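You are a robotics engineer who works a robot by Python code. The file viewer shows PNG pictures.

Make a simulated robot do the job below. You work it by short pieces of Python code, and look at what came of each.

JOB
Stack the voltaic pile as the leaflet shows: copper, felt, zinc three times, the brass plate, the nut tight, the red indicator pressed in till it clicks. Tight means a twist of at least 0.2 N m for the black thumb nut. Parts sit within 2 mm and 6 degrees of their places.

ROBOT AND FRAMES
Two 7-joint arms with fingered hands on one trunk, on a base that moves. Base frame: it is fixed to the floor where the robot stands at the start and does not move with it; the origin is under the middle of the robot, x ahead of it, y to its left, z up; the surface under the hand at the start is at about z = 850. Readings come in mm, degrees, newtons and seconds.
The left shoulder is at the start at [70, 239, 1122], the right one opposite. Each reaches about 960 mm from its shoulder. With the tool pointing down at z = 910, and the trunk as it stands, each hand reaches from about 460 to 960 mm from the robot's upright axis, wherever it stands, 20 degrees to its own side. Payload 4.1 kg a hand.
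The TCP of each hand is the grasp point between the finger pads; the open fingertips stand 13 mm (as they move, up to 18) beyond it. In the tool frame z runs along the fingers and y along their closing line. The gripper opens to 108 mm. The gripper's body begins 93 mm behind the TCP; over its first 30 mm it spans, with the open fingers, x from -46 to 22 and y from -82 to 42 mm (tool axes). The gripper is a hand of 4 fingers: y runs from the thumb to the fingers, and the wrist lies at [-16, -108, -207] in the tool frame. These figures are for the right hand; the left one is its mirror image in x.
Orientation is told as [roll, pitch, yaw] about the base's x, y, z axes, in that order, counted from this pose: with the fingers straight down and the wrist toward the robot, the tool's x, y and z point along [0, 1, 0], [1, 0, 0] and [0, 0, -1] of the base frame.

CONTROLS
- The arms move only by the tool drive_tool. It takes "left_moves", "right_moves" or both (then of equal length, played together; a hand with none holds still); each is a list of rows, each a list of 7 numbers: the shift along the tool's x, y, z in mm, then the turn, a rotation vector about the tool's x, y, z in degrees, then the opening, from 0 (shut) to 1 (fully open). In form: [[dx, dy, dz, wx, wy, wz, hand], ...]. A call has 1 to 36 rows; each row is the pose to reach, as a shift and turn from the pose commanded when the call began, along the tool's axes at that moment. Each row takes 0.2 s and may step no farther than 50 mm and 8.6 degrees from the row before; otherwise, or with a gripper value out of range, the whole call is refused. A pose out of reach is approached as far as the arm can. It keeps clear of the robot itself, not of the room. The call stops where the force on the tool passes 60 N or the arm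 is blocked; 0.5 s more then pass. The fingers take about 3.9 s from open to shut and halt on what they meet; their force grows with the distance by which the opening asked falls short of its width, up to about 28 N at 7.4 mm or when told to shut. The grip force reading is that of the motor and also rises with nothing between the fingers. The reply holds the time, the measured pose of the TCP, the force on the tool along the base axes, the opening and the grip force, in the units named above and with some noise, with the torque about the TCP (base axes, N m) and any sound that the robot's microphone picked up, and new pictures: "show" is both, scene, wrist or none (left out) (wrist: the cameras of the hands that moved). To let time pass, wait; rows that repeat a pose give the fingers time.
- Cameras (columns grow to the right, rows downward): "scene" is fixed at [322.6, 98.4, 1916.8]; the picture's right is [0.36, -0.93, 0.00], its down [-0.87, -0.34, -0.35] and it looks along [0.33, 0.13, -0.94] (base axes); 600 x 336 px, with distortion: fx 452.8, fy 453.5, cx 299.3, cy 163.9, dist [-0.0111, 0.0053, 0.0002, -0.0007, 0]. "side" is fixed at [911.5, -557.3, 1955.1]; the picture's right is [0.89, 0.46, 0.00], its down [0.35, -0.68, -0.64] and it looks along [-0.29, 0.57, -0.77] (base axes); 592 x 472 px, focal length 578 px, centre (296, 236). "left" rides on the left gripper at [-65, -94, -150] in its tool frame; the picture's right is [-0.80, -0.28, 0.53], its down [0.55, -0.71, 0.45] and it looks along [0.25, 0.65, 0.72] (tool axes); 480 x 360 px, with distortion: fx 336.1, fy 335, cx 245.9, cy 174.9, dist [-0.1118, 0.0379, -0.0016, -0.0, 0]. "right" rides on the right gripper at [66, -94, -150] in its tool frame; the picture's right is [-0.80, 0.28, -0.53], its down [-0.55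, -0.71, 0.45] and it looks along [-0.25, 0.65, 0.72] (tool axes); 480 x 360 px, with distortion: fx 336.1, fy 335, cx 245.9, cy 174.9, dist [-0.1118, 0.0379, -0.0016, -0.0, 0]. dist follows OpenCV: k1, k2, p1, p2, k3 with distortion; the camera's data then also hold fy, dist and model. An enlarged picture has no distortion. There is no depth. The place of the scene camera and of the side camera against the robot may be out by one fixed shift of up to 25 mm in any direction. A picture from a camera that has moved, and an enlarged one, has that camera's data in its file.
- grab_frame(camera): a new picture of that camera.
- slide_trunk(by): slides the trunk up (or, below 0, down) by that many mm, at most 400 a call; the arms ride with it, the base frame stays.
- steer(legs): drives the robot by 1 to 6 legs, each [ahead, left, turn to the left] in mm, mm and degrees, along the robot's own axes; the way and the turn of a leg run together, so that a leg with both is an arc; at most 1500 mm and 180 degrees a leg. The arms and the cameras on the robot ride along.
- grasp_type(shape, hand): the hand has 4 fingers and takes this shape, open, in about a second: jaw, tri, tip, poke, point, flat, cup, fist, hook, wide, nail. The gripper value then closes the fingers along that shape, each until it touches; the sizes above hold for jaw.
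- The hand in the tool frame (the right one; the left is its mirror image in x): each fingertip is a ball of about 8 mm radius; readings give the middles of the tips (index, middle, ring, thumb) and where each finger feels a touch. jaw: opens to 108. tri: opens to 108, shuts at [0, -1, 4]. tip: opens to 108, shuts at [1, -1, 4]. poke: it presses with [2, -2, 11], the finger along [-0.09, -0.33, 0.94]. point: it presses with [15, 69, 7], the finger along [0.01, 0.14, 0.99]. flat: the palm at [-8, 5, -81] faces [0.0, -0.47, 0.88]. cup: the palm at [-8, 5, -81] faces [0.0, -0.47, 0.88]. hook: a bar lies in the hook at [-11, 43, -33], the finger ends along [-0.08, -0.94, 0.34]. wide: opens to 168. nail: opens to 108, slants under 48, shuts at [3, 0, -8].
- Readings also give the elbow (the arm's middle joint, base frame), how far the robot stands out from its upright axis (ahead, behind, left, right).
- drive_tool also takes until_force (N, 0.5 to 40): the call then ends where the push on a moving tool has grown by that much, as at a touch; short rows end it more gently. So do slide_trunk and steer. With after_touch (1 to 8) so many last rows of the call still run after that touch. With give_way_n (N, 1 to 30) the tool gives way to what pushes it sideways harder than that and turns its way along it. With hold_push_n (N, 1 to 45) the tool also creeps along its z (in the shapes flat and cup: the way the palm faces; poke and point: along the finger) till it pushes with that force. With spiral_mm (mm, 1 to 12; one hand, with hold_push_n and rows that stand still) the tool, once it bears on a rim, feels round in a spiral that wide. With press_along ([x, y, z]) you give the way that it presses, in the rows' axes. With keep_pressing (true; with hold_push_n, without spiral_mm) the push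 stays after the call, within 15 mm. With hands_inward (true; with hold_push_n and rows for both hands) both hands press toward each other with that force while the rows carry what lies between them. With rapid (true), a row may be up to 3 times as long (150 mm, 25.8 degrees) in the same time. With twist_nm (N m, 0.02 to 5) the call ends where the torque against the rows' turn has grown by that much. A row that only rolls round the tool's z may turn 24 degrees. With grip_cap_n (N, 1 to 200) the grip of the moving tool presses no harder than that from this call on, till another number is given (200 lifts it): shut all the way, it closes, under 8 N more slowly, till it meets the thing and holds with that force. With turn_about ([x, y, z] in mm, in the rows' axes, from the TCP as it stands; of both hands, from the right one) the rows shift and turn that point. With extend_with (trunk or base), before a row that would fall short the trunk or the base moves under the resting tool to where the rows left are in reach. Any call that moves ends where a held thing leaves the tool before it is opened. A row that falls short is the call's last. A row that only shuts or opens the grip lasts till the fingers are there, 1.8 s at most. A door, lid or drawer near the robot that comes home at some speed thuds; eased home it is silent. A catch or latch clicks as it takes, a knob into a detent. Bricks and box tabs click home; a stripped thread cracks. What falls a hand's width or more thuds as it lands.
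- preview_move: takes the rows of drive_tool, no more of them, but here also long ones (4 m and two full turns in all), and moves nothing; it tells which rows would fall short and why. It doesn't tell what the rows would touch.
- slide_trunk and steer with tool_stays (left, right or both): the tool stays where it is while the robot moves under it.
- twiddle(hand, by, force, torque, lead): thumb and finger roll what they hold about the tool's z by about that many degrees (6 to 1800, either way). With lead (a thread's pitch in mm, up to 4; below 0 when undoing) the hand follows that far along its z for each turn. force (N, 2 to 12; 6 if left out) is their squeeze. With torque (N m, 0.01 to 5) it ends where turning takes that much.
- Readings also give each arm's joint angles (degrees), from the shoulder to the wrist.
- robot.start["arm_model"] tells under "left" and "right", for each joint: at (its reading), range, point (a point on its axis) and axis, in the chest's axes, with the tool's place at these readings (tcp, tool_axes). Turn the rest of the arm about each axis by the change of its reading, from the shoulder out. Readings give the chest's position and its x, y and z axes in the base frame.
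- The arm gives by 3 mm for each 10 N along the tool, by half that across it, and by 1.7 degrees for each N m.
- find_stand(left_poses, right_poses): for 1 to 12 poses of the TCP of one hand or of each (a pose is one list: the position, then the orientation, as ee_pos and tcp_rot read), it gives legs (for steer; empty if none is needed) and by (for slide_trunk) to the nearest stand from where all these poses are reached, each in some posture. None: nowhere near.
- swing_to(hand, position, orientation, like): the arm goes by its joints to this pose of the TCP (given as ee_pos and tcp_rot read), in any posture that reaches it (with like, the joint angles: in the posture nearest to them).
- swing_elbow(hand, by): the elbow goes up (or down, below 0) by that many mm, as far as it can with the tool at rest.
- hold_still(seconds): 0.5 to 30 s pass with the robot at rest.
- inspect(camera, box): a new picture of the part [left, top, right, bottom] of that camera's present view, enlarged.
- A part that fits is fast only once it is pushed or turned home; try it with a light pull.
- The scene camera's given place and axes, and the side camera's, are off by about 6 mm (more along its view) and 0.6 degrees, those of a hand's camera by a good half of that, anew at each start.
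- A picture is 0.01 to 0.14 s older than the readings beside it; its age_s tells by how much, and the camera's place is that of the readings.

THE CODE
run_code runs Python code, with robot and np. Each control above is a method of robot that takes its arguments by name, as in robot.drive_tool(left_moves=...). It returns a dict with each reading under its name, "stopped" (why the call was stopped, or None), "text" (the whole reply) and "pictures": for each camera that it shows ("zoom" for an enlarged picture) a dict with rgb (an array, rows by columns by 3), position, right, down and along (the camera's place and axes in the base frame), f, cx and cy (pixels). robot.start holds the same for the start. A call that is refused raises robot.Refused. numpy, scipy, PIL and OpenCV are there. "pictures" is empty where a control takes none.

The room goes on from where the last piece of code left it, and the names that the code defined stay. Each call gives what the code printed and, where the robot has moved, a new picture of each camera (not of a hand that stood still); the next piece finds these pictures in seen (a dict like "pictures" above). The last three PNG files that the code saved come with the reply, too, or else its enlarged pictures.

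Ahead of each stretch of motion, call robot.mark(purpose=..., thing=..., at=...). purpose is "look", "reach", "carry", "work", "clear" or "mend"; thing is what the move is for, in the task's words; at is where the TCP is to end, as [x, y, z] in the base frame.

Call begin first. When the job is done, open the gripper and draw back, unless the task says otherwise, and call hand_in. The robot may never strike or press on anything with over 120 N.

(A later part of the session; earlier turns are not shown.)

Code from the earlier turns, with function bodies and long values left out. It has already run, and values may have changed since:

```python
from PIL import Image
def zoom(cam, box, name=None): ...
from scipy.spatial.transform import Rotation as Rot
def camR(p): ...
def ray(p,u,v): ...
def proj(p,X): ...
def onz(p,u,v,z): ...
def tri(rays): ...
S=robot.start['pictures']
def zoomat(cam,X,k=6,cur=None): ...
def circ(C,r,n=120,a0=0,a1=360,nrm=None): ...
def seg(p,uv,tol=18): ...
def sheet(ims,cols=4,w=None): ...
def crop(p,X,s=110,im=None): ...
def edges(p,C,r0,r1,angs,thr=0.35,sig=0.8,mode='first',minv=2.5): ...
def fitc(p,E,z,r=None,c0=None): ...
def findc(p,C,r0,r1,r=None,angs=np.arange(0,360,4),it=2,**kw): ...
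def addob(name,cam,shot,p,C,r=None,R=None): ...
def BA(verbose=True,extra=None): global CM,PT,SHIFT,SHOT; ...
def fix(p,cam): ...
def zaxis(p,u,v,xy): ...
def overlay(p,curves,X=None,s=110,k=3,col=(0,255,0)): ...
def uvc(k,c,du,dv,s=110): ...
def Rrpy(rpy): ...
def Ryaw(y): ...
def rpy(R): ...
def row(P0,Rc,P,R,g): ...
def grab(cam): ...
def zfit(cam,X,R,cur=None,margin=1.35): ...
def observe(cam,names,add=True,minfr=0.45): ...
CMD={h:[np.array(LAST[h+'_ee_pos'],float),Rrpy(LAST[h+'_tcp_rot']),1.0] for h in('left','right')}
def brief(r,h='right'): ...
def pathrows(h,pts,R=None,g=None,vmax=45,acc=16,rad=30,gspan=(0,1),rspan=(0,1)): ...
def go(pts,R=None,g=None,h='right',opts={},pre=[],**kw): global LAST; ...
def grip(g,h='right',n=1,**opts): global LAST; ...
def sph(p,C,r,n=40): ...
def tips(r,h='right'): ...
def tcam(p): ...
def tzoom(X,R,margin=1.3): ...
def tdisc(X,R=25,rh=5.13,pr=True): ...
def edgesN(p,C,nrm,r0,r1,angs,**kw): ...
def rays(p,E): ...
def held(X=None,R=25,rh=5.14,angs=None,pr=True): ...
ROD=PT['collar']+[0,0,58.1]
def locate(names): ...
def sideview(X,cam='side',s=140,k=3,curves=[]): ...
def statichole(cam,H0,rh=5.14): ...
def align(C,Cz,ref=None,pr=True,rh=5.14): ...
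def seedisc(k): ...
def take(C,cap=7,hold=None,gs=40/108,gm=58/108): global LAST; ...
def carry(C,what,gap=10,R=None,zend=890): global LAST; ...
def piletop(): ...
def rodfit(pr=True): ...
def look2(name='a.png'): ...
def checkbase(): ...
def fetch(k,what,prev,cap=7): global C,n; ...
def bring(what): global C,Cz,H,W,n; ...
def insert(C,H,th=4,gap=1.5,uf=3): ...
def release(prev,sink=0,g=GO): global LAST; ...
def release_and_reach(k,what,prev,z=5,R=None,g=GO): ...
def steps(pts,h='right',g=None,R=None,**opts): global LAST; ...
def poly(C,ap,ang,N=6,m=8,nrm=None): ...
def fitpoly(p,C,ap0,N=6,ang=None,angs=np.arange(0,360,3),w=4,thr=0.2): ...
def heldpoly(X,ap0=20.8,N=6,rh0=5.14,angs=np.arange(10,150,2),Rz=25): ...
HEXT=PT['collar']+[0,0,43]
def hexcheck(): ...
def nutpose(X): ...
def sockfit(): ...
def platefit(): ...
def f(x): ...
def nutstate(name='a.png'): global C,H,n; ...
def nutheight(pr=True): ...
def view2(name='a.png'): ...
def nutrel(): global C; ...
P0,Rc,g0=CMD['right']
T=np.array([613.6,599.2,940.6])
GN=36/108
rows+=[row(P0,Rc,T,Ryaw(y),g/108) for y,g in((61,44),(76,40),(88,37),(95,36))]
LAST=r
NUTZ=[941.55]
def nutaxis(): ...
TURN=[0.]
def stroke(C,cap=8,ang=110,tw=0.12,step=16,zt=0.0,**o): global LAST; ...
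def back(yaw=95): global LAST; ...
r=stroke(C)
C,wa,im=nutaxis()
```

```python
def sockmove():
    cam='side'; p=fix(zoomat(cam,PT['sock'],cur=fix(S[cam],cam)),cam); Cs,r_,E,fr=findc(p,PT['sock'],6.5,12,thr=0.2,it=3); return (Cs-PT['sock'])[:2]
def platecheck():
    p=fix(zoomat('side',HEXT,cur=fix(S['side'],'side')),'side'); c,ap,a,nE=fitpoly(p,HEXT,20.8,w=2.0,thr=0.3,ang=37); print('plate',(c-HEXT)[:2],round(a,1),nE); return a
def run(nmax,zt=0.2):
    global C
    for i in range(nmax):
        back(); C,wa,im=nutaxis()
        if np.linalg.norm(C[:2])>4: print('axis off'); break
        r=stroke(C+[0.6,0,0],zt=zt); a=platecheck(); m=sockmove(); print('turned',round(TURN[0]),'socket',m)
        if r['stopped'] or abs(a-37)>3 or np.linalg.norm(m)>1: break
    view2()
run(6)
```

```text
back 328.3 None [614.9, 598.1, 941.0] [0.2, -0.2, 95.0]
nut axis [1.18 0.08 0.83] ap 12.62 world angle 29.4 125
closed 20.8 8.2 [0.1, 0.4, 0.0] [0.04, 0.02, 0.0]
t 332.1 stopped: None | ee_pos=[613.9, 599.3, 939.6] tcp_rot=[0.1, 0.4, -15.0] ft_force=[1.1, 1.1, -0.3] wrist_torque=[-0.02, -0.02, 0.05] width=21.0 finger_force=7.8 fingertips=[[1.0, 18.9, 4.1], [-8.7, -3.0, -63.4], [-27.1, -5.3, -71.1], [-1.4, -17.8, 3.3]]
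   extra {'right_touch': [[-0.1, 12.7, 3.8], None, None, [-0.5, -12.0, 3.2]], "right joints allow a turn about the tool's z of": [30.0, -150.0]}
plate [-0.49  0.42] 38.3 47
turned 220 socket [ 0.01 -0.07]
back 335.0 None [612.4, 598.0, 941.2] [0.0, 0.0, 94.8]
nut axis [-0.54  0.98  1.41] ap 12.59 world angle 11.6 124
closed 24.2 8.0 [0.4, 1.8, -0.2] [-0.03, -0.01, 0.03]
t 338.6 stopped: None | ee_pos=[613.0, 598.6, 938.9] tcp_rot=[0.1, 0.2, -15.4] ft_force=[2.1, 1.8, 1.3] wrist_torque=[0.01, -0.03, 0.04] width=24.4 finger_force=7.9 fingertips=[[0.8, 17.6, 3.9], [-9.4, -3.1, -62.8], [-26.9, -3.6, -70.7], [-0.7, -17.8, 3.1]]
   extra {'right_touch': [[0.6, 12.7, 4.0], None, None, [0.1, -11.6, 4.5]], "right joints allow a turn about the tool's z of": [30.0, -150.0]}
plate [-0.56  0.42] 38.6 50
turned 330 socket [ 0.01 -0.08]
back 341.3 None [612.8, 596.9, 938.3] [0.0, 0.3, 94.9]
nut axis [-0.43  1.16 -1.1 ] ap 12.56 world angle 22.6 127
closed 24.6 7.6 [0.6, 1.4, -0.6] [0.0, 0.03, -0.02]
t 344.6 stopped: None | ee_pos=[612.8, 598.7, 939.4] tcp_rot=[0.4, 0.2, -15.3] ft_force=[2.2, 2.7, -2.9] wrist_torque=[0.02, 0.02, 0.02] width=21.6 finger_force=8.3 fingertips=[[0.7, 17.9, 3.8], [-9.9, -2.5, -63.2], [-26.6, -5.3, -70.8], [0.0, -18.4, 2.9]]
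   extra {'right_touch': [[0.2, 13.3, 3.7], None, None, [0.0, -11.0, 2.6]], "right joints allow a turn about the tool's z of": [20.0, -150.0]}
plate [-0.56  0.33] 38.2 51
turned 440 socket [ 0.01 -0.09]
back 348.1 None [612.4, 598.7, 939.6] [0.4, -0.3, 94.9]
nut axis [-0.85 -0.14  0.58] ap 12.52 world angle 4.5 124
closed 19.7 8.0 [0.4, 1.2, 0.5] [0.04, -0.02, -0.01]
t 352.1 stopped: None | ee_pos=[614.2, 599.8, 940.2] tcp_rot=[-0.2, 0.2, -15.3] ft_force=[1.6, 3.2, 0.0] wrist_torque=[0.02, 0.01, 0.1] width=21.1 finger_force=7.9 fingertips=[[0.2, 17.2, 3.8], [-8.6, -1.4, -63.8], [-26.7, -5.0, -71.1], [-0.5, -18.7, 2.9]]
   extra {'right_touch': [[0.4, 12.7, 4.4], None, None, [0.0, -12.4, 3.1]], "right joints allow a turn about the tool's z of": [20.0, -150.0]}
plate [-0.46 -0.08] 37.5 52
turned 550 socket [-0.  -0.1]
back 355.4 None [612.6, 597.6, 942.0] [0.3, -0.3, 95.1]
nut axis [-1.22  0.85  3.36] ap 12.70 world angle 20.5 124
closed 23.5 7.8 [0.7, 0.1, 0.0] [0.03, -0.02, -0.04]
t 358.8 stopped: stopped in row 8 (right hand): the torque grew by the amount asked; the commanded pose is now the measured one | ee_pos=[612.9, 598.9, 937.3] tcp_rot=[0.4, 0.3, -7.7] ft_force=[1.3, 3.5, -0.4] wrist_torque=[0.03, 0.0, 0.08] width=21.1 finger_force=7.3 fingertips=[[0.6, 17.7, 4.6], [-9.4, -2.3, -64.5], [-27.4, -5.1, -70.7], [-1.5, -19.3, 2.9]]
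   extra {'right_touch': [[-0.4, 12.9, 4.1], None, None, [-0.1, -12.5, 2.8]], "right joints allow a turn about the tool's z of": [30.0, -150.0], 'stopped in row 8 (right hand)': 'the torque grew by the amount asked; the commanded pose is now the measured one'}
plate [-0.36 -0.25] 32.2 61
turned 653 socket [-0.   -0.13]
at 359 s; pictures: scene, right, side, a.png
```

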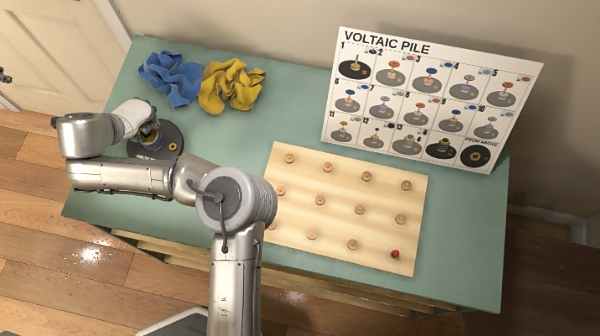

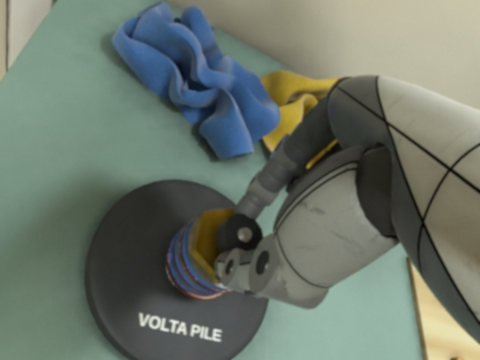

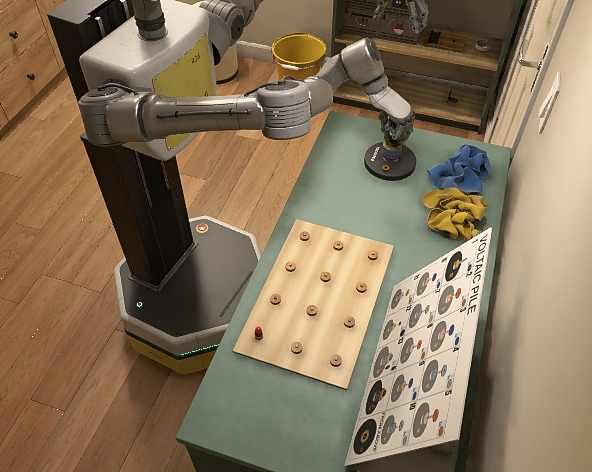

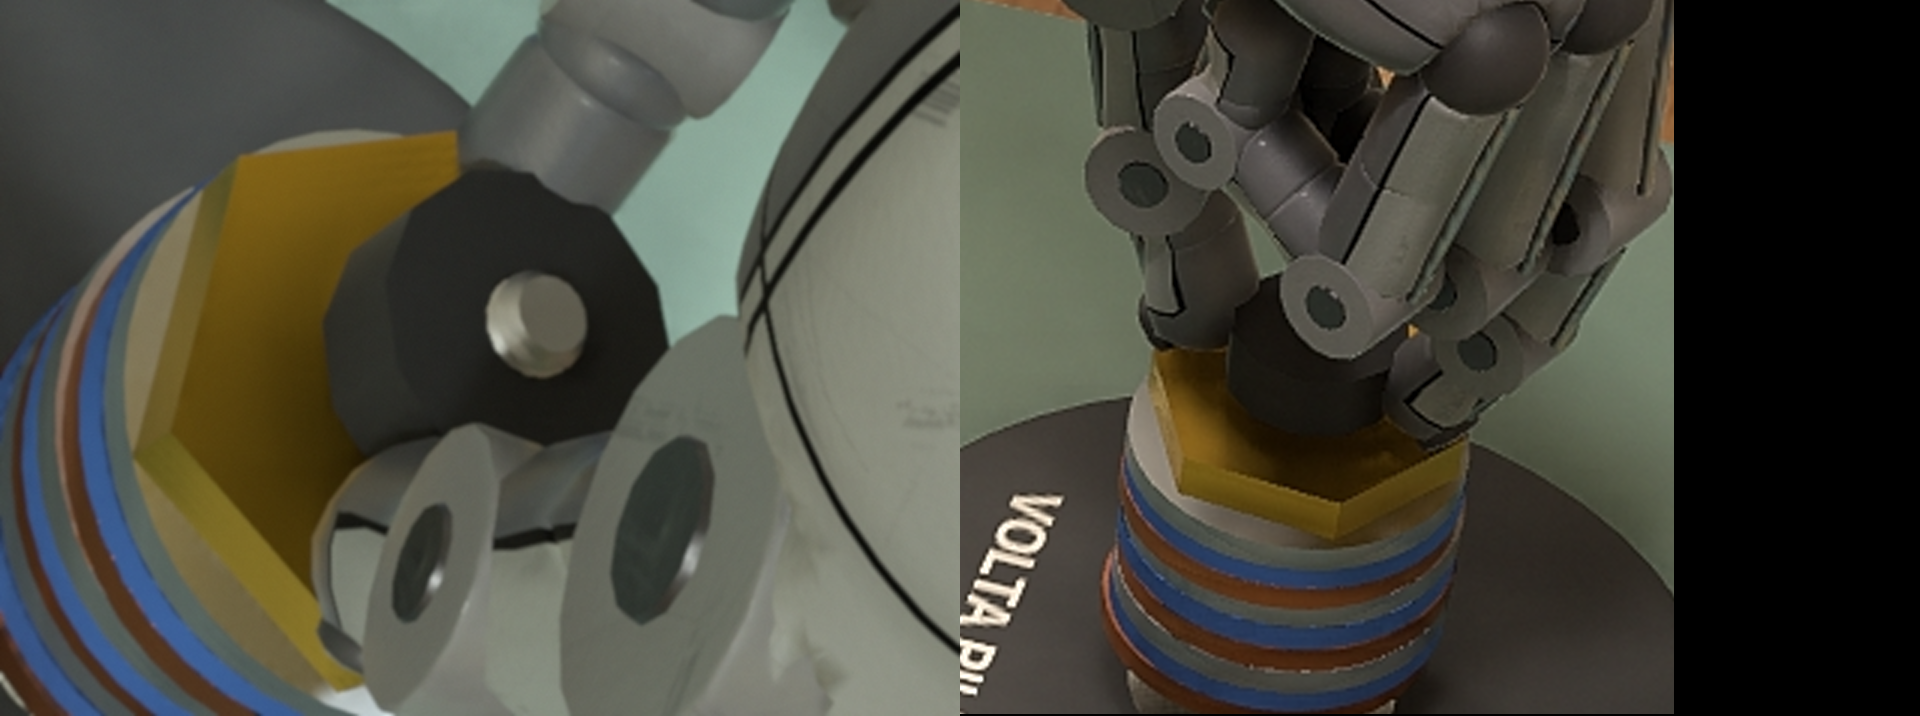

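```python
print(LAST['text'][-1100:])
C,wa,im=nutaxis(); print(NUTZ[0]-ROD[2])
p,raw=tzoom(C,10)
Rt,rr,E,fr=findc(p,C-[0,0,2],1.5,3.8,thr=0.25,it=3,minv=0.6); print('rod top face',Rt,rr,len(E))
X,e=tri([ray(p,*proj(p,Rt)),(C,np.array([0,0,1.]))]); print('rod top over nut top',C[2]-X[2],e)
im2=overlay(p,[circ(Rt,rr,30)],k=2)
g=lambda im:(255*(im/255.)**0.6).astype(np.uint8)
Image.fromarray(g(sheet([im,im2],2))).save('a.png')
pa,im3=sideview(ROD-[0,0,10],'scene',s=100,k=4); pa,im4=sideview(ROD-[0,0,10],'side',s=66,k=6); Image.fromarray(g(sheet([im3,im4],2))).save('b.png')
pl=grab('left'); print(proj(fix(pl,'left'),[ROD,ROD-[0,0,15],PT['collar']]))
```

```text
force: 0.1
left_shape: jaw
left_fingertips: [[-9.4, 60.6, 3.9], [9.9, 62.2, 3.5], [28.1, 62.0, 0.0], [7.1, -61.1, 2.5]]
left_joint angles: [-1.1, 92.7, 31.6, 128.4, 87.7, -83.5, 39.8]
left_elbow: [119.8, 988.7, 1161.4]
right_ee_pos: [612.9, 598.9, 937.3]
right_tcp_rot: [0.4, 0.3, -7.7]
right_ft_force: [1.3, 3.5, -0.4]
right_wrist_torque: [0.03, 0.0, 0.08]
right_width: 21.1
right_finger_force: 7.3
right_shape: tip
right_fingertips: [[0.6, 17.7, 4.6], [-9.4, -2.3, -64.5], [-27.4, -5.1, -70.7], [-1.5, -19.3, 2.9]]
right_touch: [[-0.4, 12.9, 4.1], -, -, [-0.1, -12.5, 2.8]]
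right_joint angles: [105.1, 6.6, -89.9, 88.8, 66.6, -83.8, 115.2]
right_elbow: [470.1, 258.6, 1216.1]
right joints allow a turn about the tool's z of: [30.0, -150.0]
trunk travel left (down, up): [-633.0, 307.0]
robot x, y, heading: [25.3, 363.6, -0.6]
stands out: [638.0, 289.0, 697.0, 312.0]
chest position: [26.5, 369.7, 1127.6]
chest axes: [[1.0, -0.007, -0.0035], [0.007, 1.0, -0.003], [0.0036, 0.0029, 1.0]]
stopped in row 8 (right hand): the torque grew by the amount asked; the commanded pose is now the measured one
nut axis [-0.61  0.13 -0.98] ap 12.56 world angle 23.2 96
-1.9966310202609066
rod top face [-0.91  0.65 -2.98] 3.014801403676874 89
rod top over nut top 2.7076080725394105 [0.0, 0.0]
[[490.34  80.81]
 [490.19  90.19]
 [489.72 114.13]]
at 359 s; pictures: a.png, b.png
```

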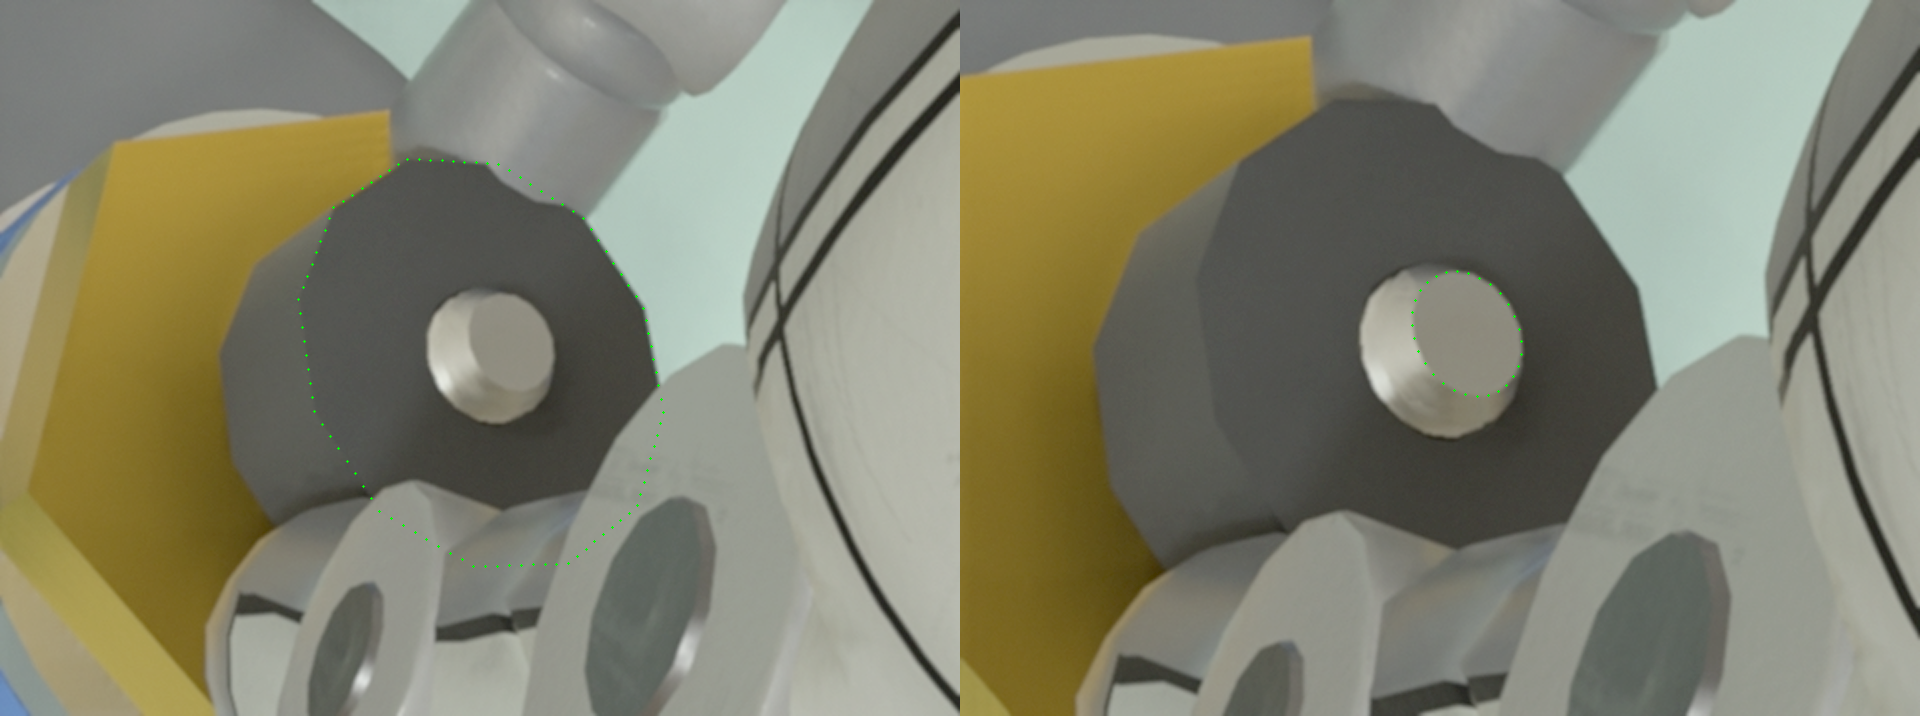

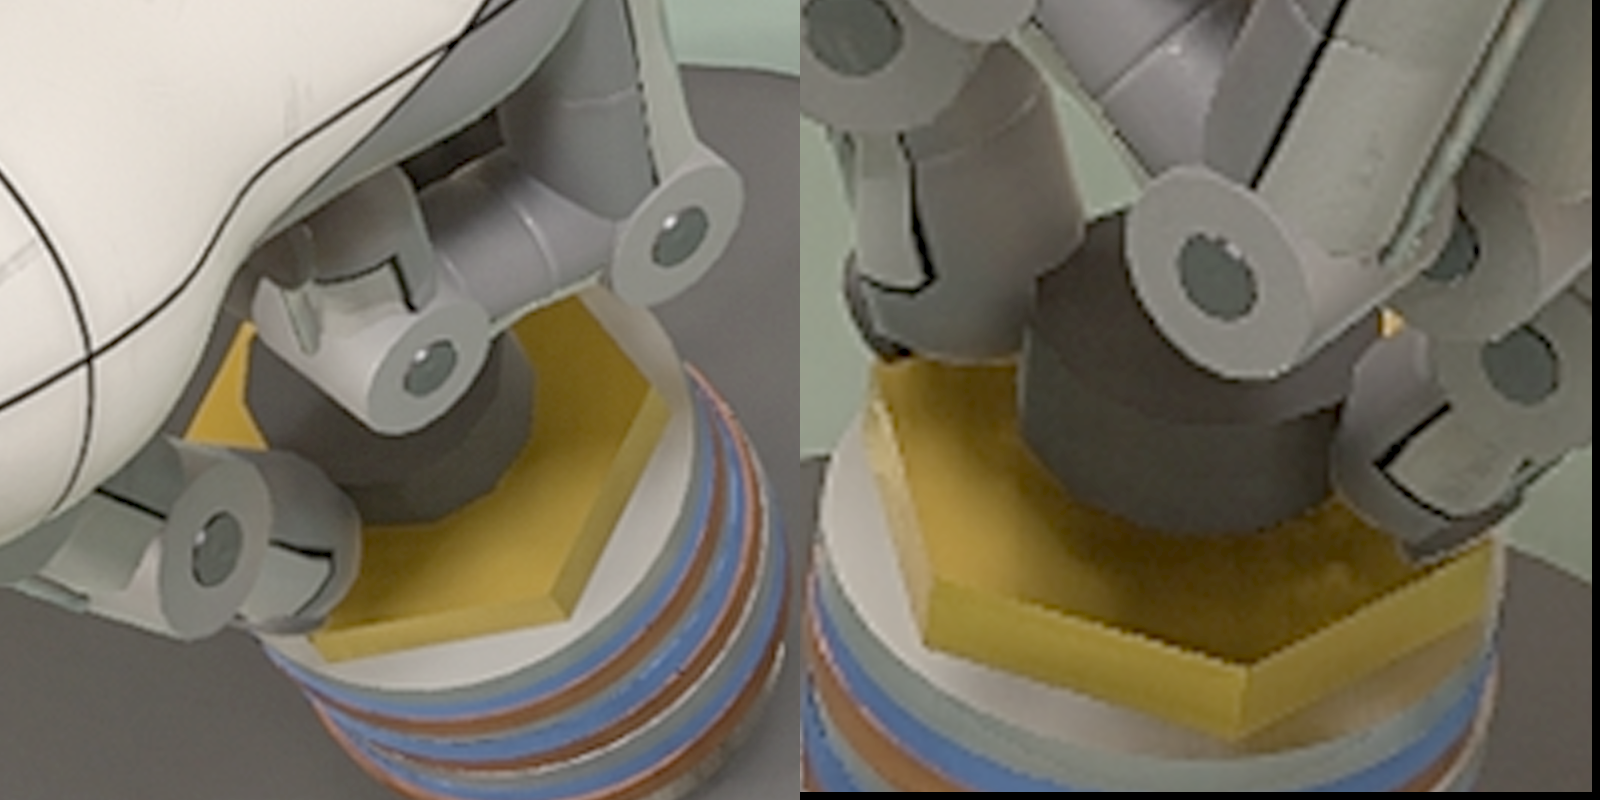

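```python
NUTZ[0]=ROD[2]-2.4
P0=np.array(LAST['right_ee_pos'],float); Rc=Rrpy(LAST['right_tcp_rot']); T=P0+[0,0,2.0]; R1=Ryaw(51)
rows=[[0,0,0,0,0,0,GN],row(P0,Rc,T,Ryaw(0),GN)]+[row(P0,Rc,T,Ryaw(y),GN) for y in(16,33,45,51)]
r=robot.drive_tool(right_moves=rows); LAST=r; brief(r); CMD['right']=[T,R1,GN]
C,wa,im=nutaxis(); platecheck(); 
try: nutheight()
except Exception: pass
def plateintool(wa=32.2):
    W,X,p=platefit(); yaw=LAST['right_tcp_rot'][2]; X=np.array([C[0],C[1],C[2]+12.4])
    Cc,ap,a_,nE=fitpoly(p,X,20.8,ang=(yaw+90-wa)%60,angs=np.arange(-90,80,2),w=2,thr=0.25); print('plate in tool',Cc,round(ap,2),'world angle %.1f'%((yaw+90-a_)%60),nE)
plateintool(); view2()
```

```text
t 361.5 stopped: None | ee_pos=[613.2, 599.9, 940.2] tcp_rot=[-0.1, 0.1, 51.3] ft_force=[0.2, 0.0, 0.1] wrist_torque=[0.02, -0.03, -0.01] width=34.8 finger_force=0.1 fingertips=[[0.1, 25.8, 5.1], [-9.1, -4.3, -50.6], [-26.5, -7.6, -60.1], [-1.5, -27.7, 2.2]]
   extra {"right joints allow a turn about the tool's z of": [90.0, -90.0]}
nut axis [-0.99 -0.18  2.32] ap 12.60 world angle 23.3 122
plate [-0.69 -0.03] 32.0 58
nut top over rod top -1.71 miss 0.0 angle 23.9 ap 12.58 82
plate in tool [ 0.38 -0.84 14.72] 20.65 world angle 32.4 77
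at 362 s; pictures: scene, right, side, a.png
```

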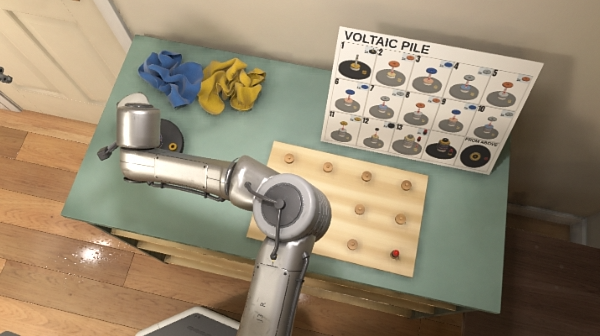

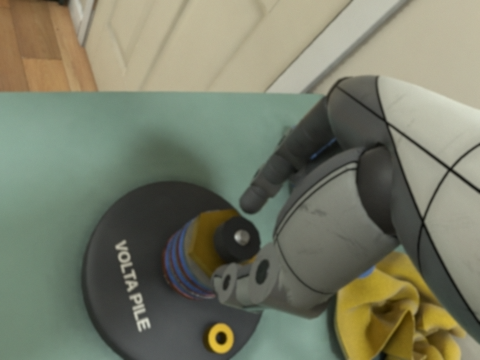

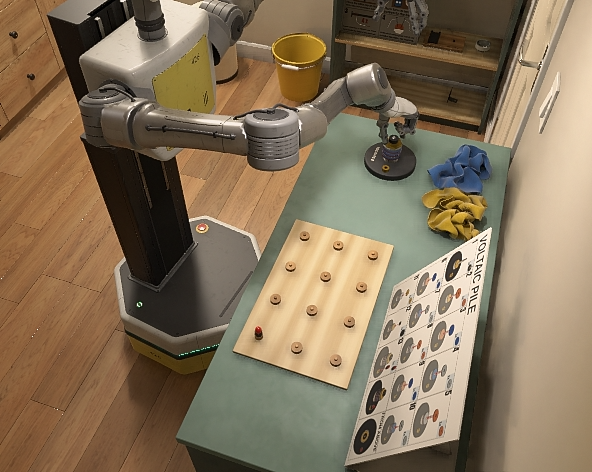

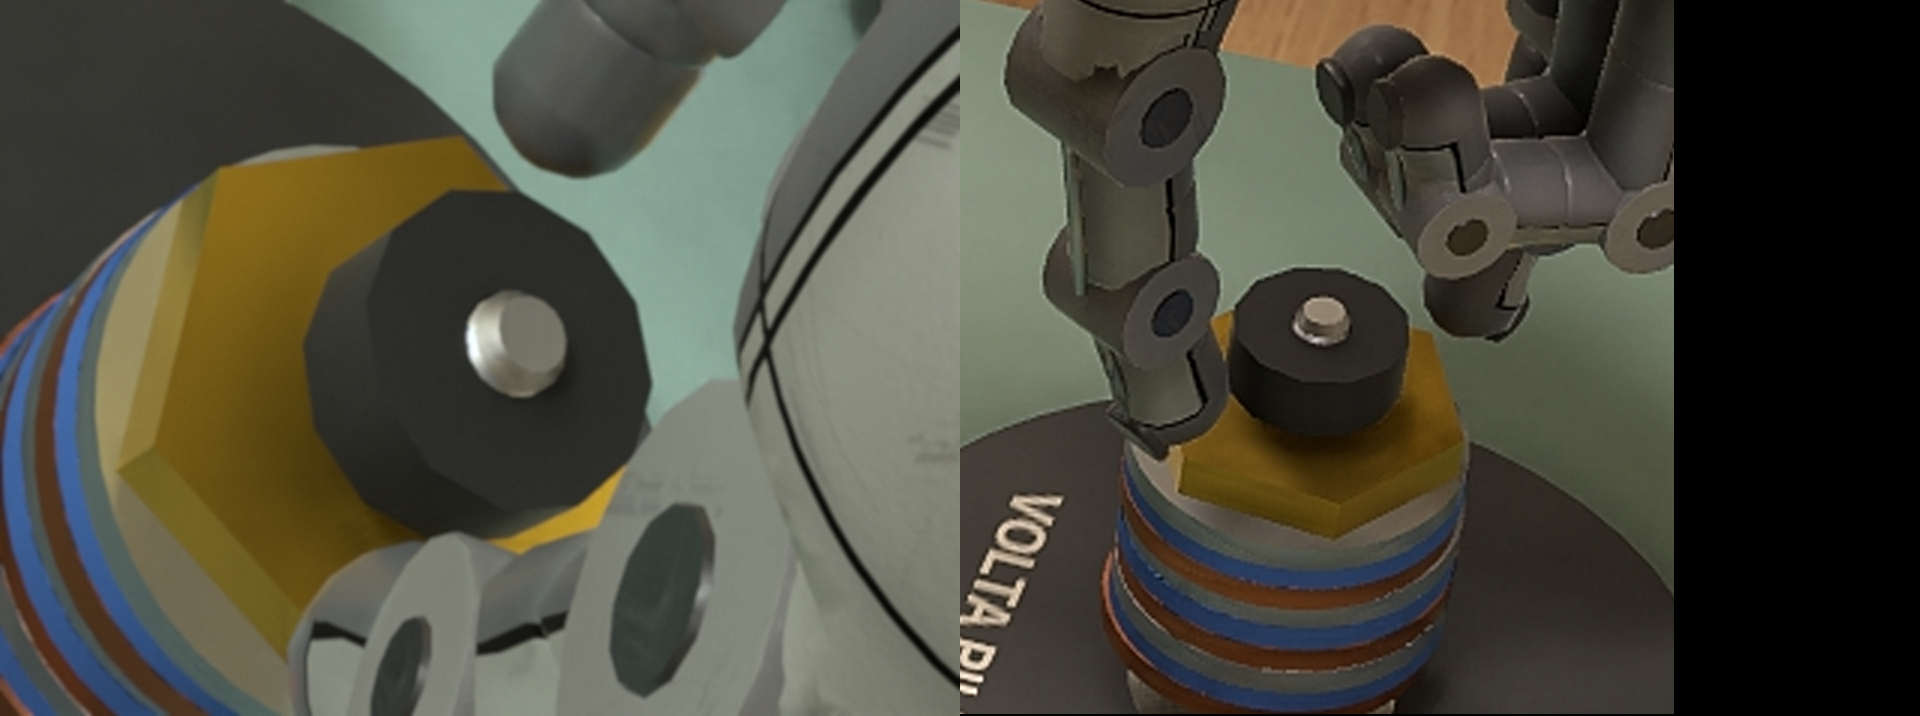

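```python
NUTZ[0]=ROD[2]-1.9; C,wa,im=nutaxis()
P0,Rc,g0=CMD['right']; T=P0+Rc@((C-np.array([-0.2,0.4,0.6]))*0.8)
r=robot.drive_tool(right_moves=[row(P0,Rc,T,Rc,30/108),row(P0,Rc,T,Rc,0),row(P0,Rc,T,Rc,0)],grip_cap_n=24); LAST=r; brief(r); CMD['right']=[T,Rc,0.]
C,wa,im=nutaxis()
def twist(ang,tw,step=4):
    global LAST,C
    y0=LAST['right_tcp_rot'][2]; k=int(np.ceil(abs(ang)/step))
    r=robot.drive_tool(right_moves=[[0,0,0,0,0,float(a),0.] for a in np.linspace(0,ang,k+1)[1:]],twist_nm=tw); LAST=r; brief(r)
    CMD['right'][1]=Rrpy(r['right_tcp_rot'])
    if r['stopped']: CMD['right'][0]=np.array(r['right_ee_pos'],float)
    C,wa,im=nutaxis(); plateintool(); platecheck(); print('socket',sockmove()); view2()
twist(25,0.3)
```

```text
nut axis [-0.78 -0.49  1.82] ap 12.56 world angle 23.3 122
t 363.5 stopped: None | ee_pos=[613.5, 597.7, 938.1] tcp_rot=[0.1, 0.1, 51.0] ft_force=[1.7, -0.4, -0.2] wrist_torque=[0.01, -0.01, -0.01] width=17.5 finger_force=23.7 fingertips=[[-0.1, 16.9, 4.1], [-9.0, -4.6, -57.9], [-27.1, -7.1, -67.4], [-0.3, -16.9, 3.1]]
   extra {'left_mean force': [0.12, 0.12, -0.35], 'right_mean force': [1.61, -0.11, 0.31], 'right_touch': [[0.7, 12.5, 4.0], None, None, [-0.6, -12.0, 2.4]], "right joints allow a turn about the tool's z of": [90.0, -90.0]}
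nut axis [-0.06 -0.05 -0.28] ap 12.50 world angle 23.8 90
t 366.6 stopped: None | ee_pos=[614.0, 599.1, 939.0] tcp_rot=[0.1, 0.0, 26.7] ft_force=[1.7, 1.5, -0.5] wrist_torque=[0.04, -0.01, 0.25] width=17.3 finger_force=24.2 fingertips=[[0.6, 16.1, 4.2], [-8.8, -3.0, -63.5], [-27.7, -4.0, -71.0], [0.5, -18.5, 3.0]]
   extra {'right_touch': [[0.6, 11.6, 4.1], None, None, [0.0, -13.1, 2.7]], "right joints allow a turn about the tool's z of": [60.0, -110.0]}
nut axis [ 0.05 -0.16  0.62] ap 12.58 world angle 8.3 95
plate in tool [ 1.27 -1.09 13.02] 20.61 world angle 30.7 78
plate [-0.37 -0.11] 30.7 49
socket [-0.03 -0.12]
at 367 s; pictures: scene, right, side, a.png
```

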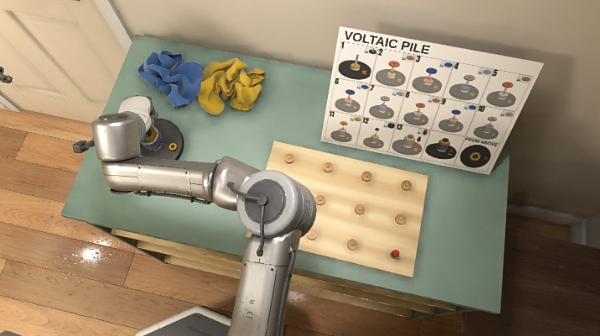

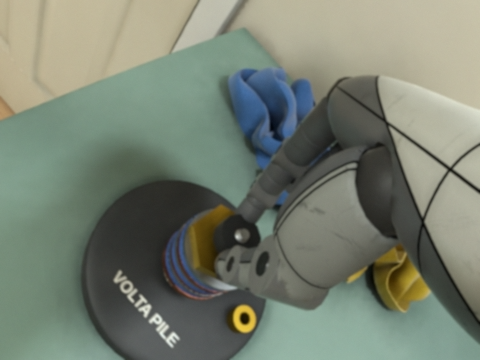

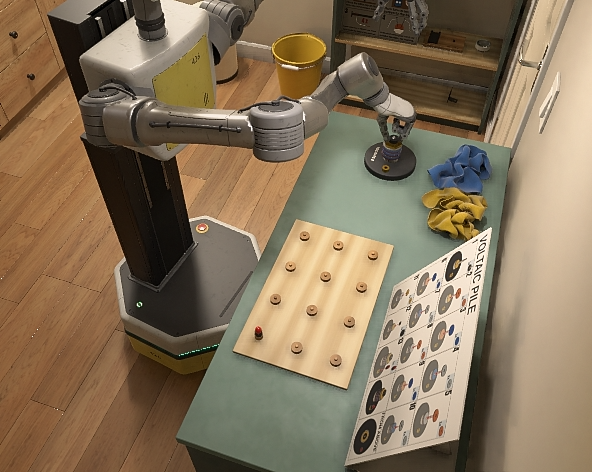

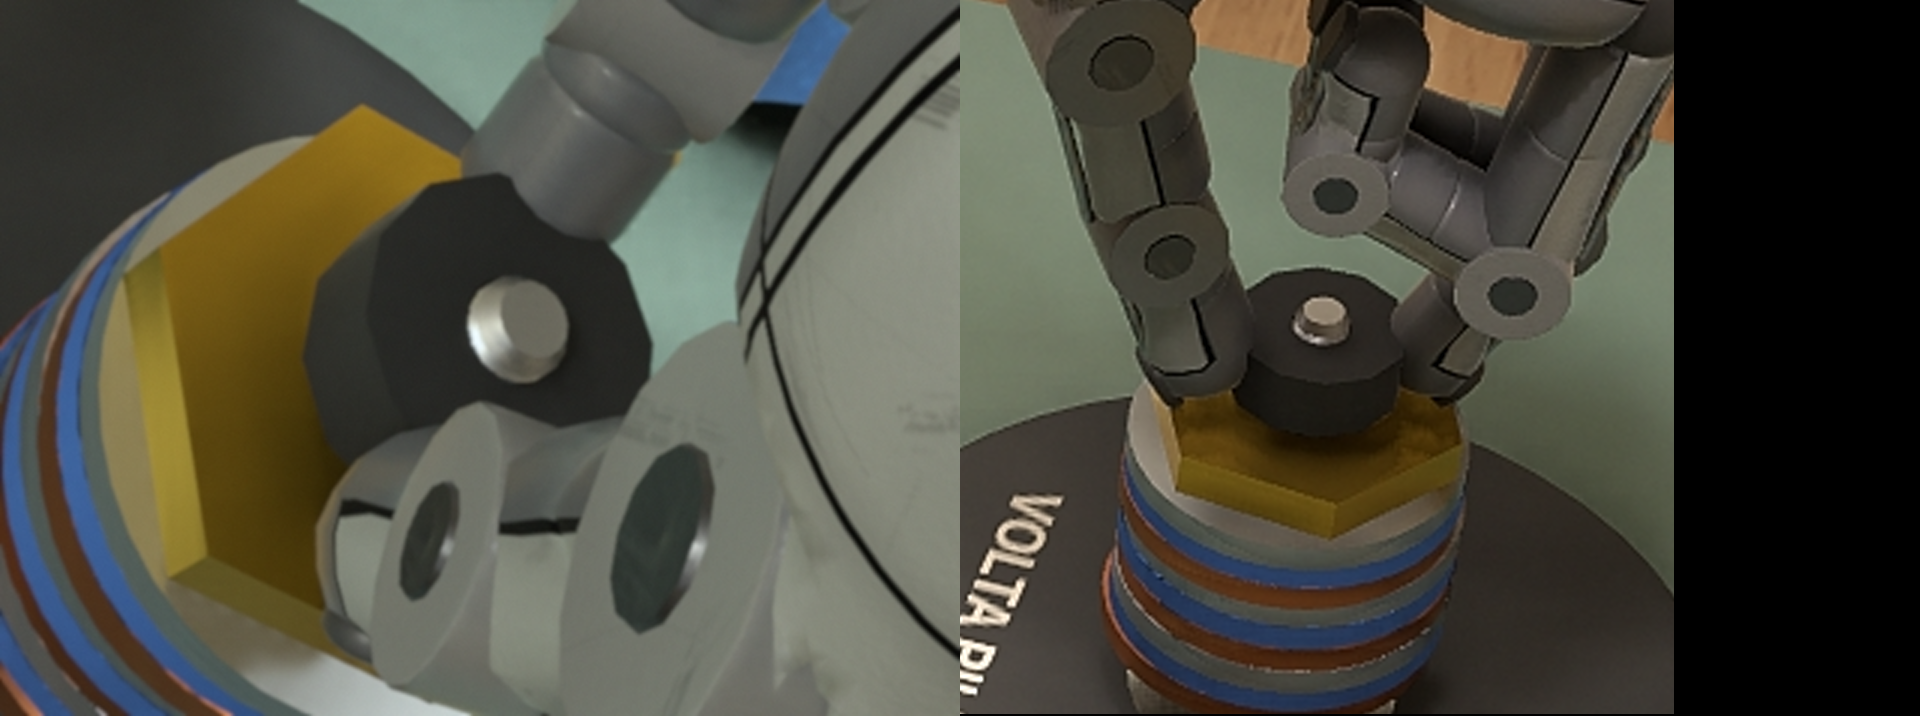

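```python
twist(8,0.12,step=2)
```

```text
t 367.9 stopped: None | ee_pos=[614.0, 598.8, 938.7] tcp_rot=[-0.1, 0.2, 18.5] ft_force=[2.2, 2.2, -1.2] wrist_torque=[0.03, 0.01, 0.23] width=17.3 finger_force=24.0 fingertips=[[0.6, 16.1, 4.2], [-8.8, -3.0, -63.5], [-27.7, -4.0, -71.0], [0.5, -18.5, 3.0]]
   extra {'right_touch': [[-0.3, 12.0, 5.1], None, None, [0.7, -12.5, 3.2]], "right joints allow a turn about the tool's z of": [50.0, -120.0]}
nut axis [ 0.29 -0.2   0.32] ap 12.60 world angle 1.0 94
plate in tool [ 1.56 -1.15 12.72] 20.6 world angle 29.6 79
plate [-0.35 -0.13] 29.8 46
socket [-0.04 -0.12]
at 368 s; pictures: scene, right, side, a.png
```

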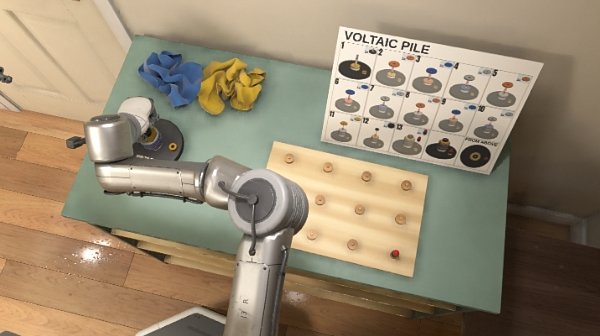

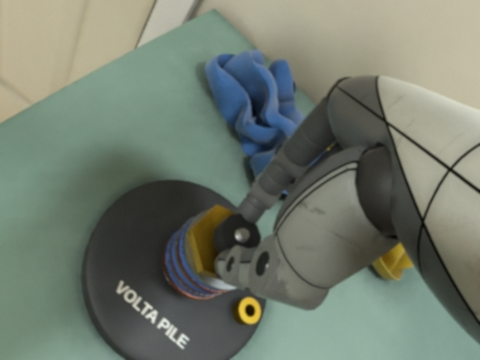

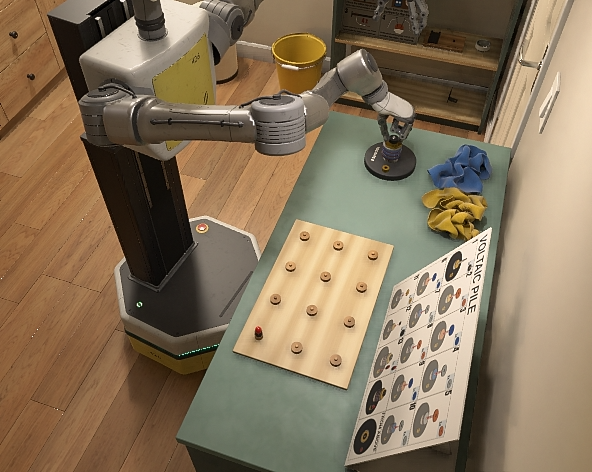

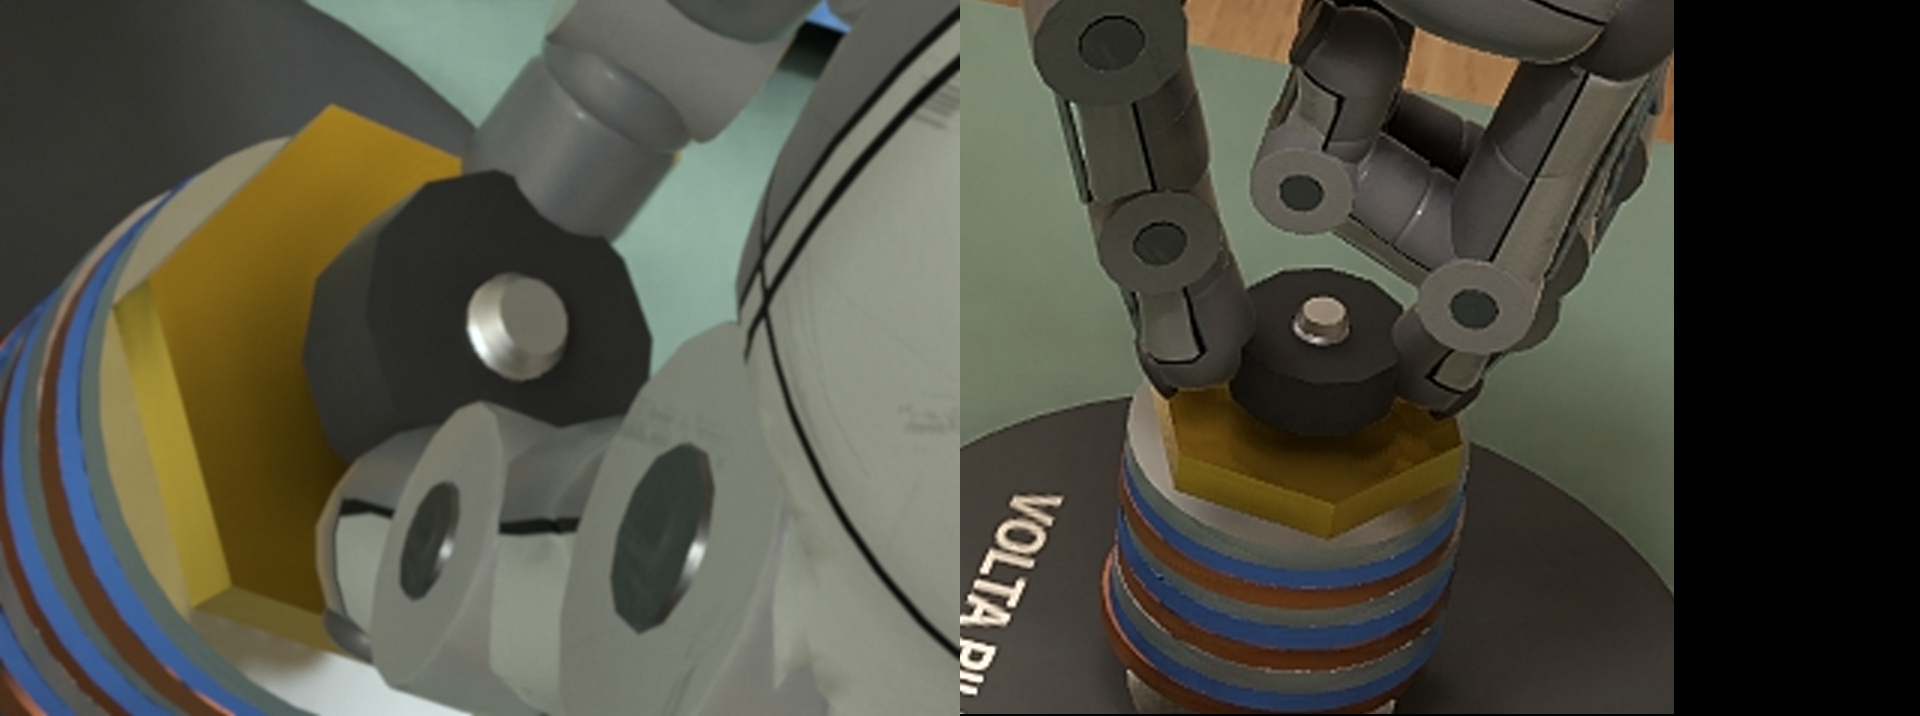

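```python
robot.mark(purpose='mend',thing='brass plate',at=[613,598,928])
A=[4,10,18,28,40,52,64,76,87,96,102,105]
rows=[[0,0,0,0,0,-a,0.] for a in A]; t=robot.preview_move(right_moves=rows)['text']; print(t[:150])
if t.startswith('every'):
    r=robot.drive_tool(right_moves=rows); LAST=r; brief(r); CMD['right'][1]=CMD['right'][1]@Rot.from_euler('z',-105,degrees=True).as_matrix()
    NUTZ[0]+=0.3; C,wa,im=nutaxis(); plateintool(33); print('socket',sockmove()); view2()
```

```text
every row is in reach
right fingertips at the last pose, as now bent (base frame): [[604.0, 611.0, 935.0], [622.0, 600.0, 1002.0], [638.0, 609.0, 1010
t 370.8 stopped: None | ee_pos=[613.6, 598.7, 939.3] tcp_rot=[0.3, -0.3, 123.5] ft_force=[5.4, 3.9, -0.5] wrist_torque=[-0.01, 0.0, -0.05] width=17.4 finger_force=24.2 fingertips=[[0.8, 17.5, 4.3], [-8.8, -3.0, -63.5], [-27.7, -4.0, -71.0], [-0.5, -17.7, 3.5]]
   extra {'right_touch': [[1.3, 12.9, 4.3], None, None, [-1.3, -12.2, 2.5]], "right joints allow a turn about the tool's z of": [150.0, -20.0]}
nut axis [-0.58  0.51  0.62] ap 12.53 world angle 6.7 89
plate in tool [ 0.01  0.23 13.02] 20.53 world angle 32.1 71
socket [-0.04 -0.14]
at 371 s; pictures: scene, right, side, a.png
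```

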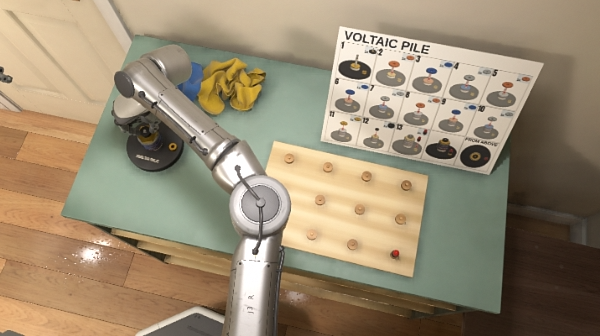

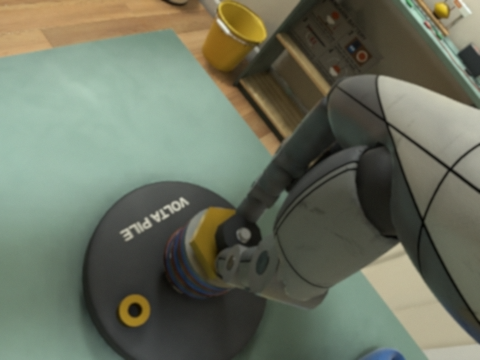

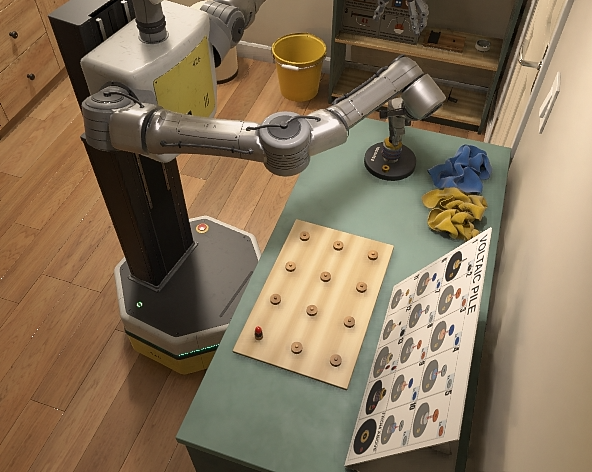

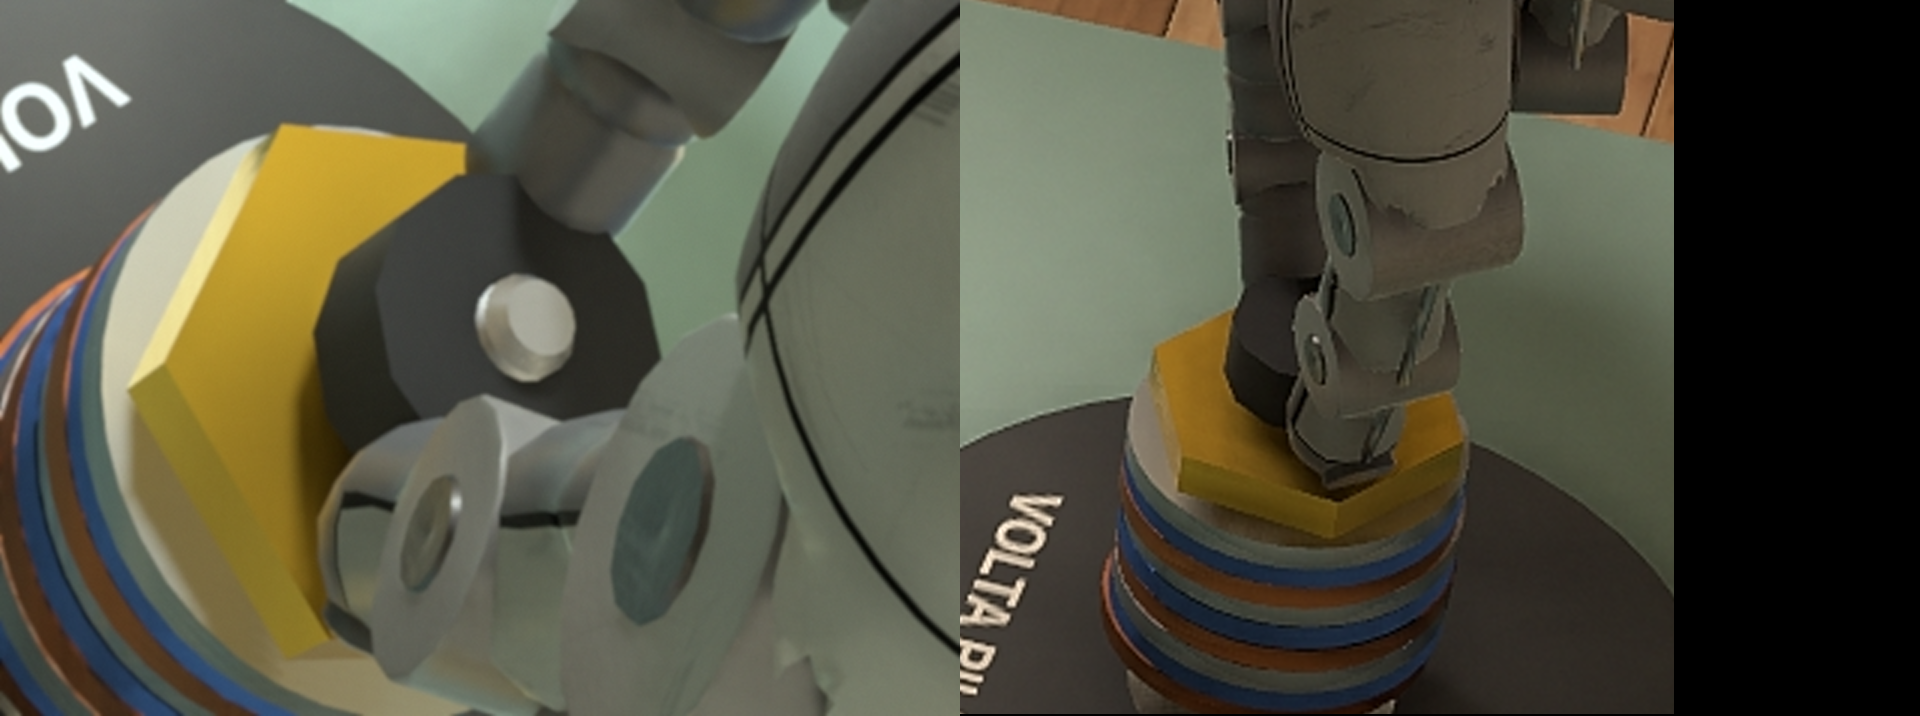

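```python
P0,Rc,g0=CMD['right']; T=P0+[0.8,0.7,-10.5]; R1=Ryaw(89.5)
rows=[[0,0,0,0,0,0,54/108]]+[row(P0,Rc,P0+(T-P0)*f_,Ryaw(y),54/108) for f_,y in((0.1,118),(0.3,110),(0.6,102),(0.88,94),(1,89.5))]
r=robot.drive_tool(right_moves=rows); LAST=r; brief(r); CMD['right']=[T,R1,54/108]
def platetool(wa):
    yaw=LAST['right_tcp_rot'][2]; z=LAST['right_ee_pos'][2]+1.3-HEXT[2]; X=np.array([0,0.5,z]); p,raw=tzoom(X,25)
    Cc,ap,a_,nE=fitpoly(p,X,20.8,ang=(yaw+90-wa)%60,angs=np.arange(-100,70,2),w=3.5,thr=0.3); print('plate in tool',Cc,round(ap,2),'world angle %.1f'%((yaw+90-a_)%60),nE)
    pa,im2=sideview(ROD-[0,0,8],s=119); Image.fromarray(sheet([overlay(p,[poly(Cc,ap,a_)],k=2),im2],2)).save('a.png')
    return Cc,(yaw+90-a_)%60
Cp,wa=platetool(32)
```

```text
t 374.5 stopped: None | ee_pos=[613.0, 600.6, 928.7] tcp_rot=[0.2, -0.2, 89.2] ft_force=[-0.9, -0.1, -0.1] wrist_torque=[-0.04, 0.03, -0.02] width=53.6 finger_force=0.1 fingertips=[[0.6, 33.7, 4.2], [-8.9, -4.5, -51.0], [-27.8, -7.7, -60.4], [-3.2, -35.4, 3.5]]
   extra {"right joints allow a turn about the tool's z of": [110.0, -50.0]}
plate in tool [0.1  0.45 3.82] 20.79 world angle 31.7 82
at 374 s; pictures: scene, right, side, a.png
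```

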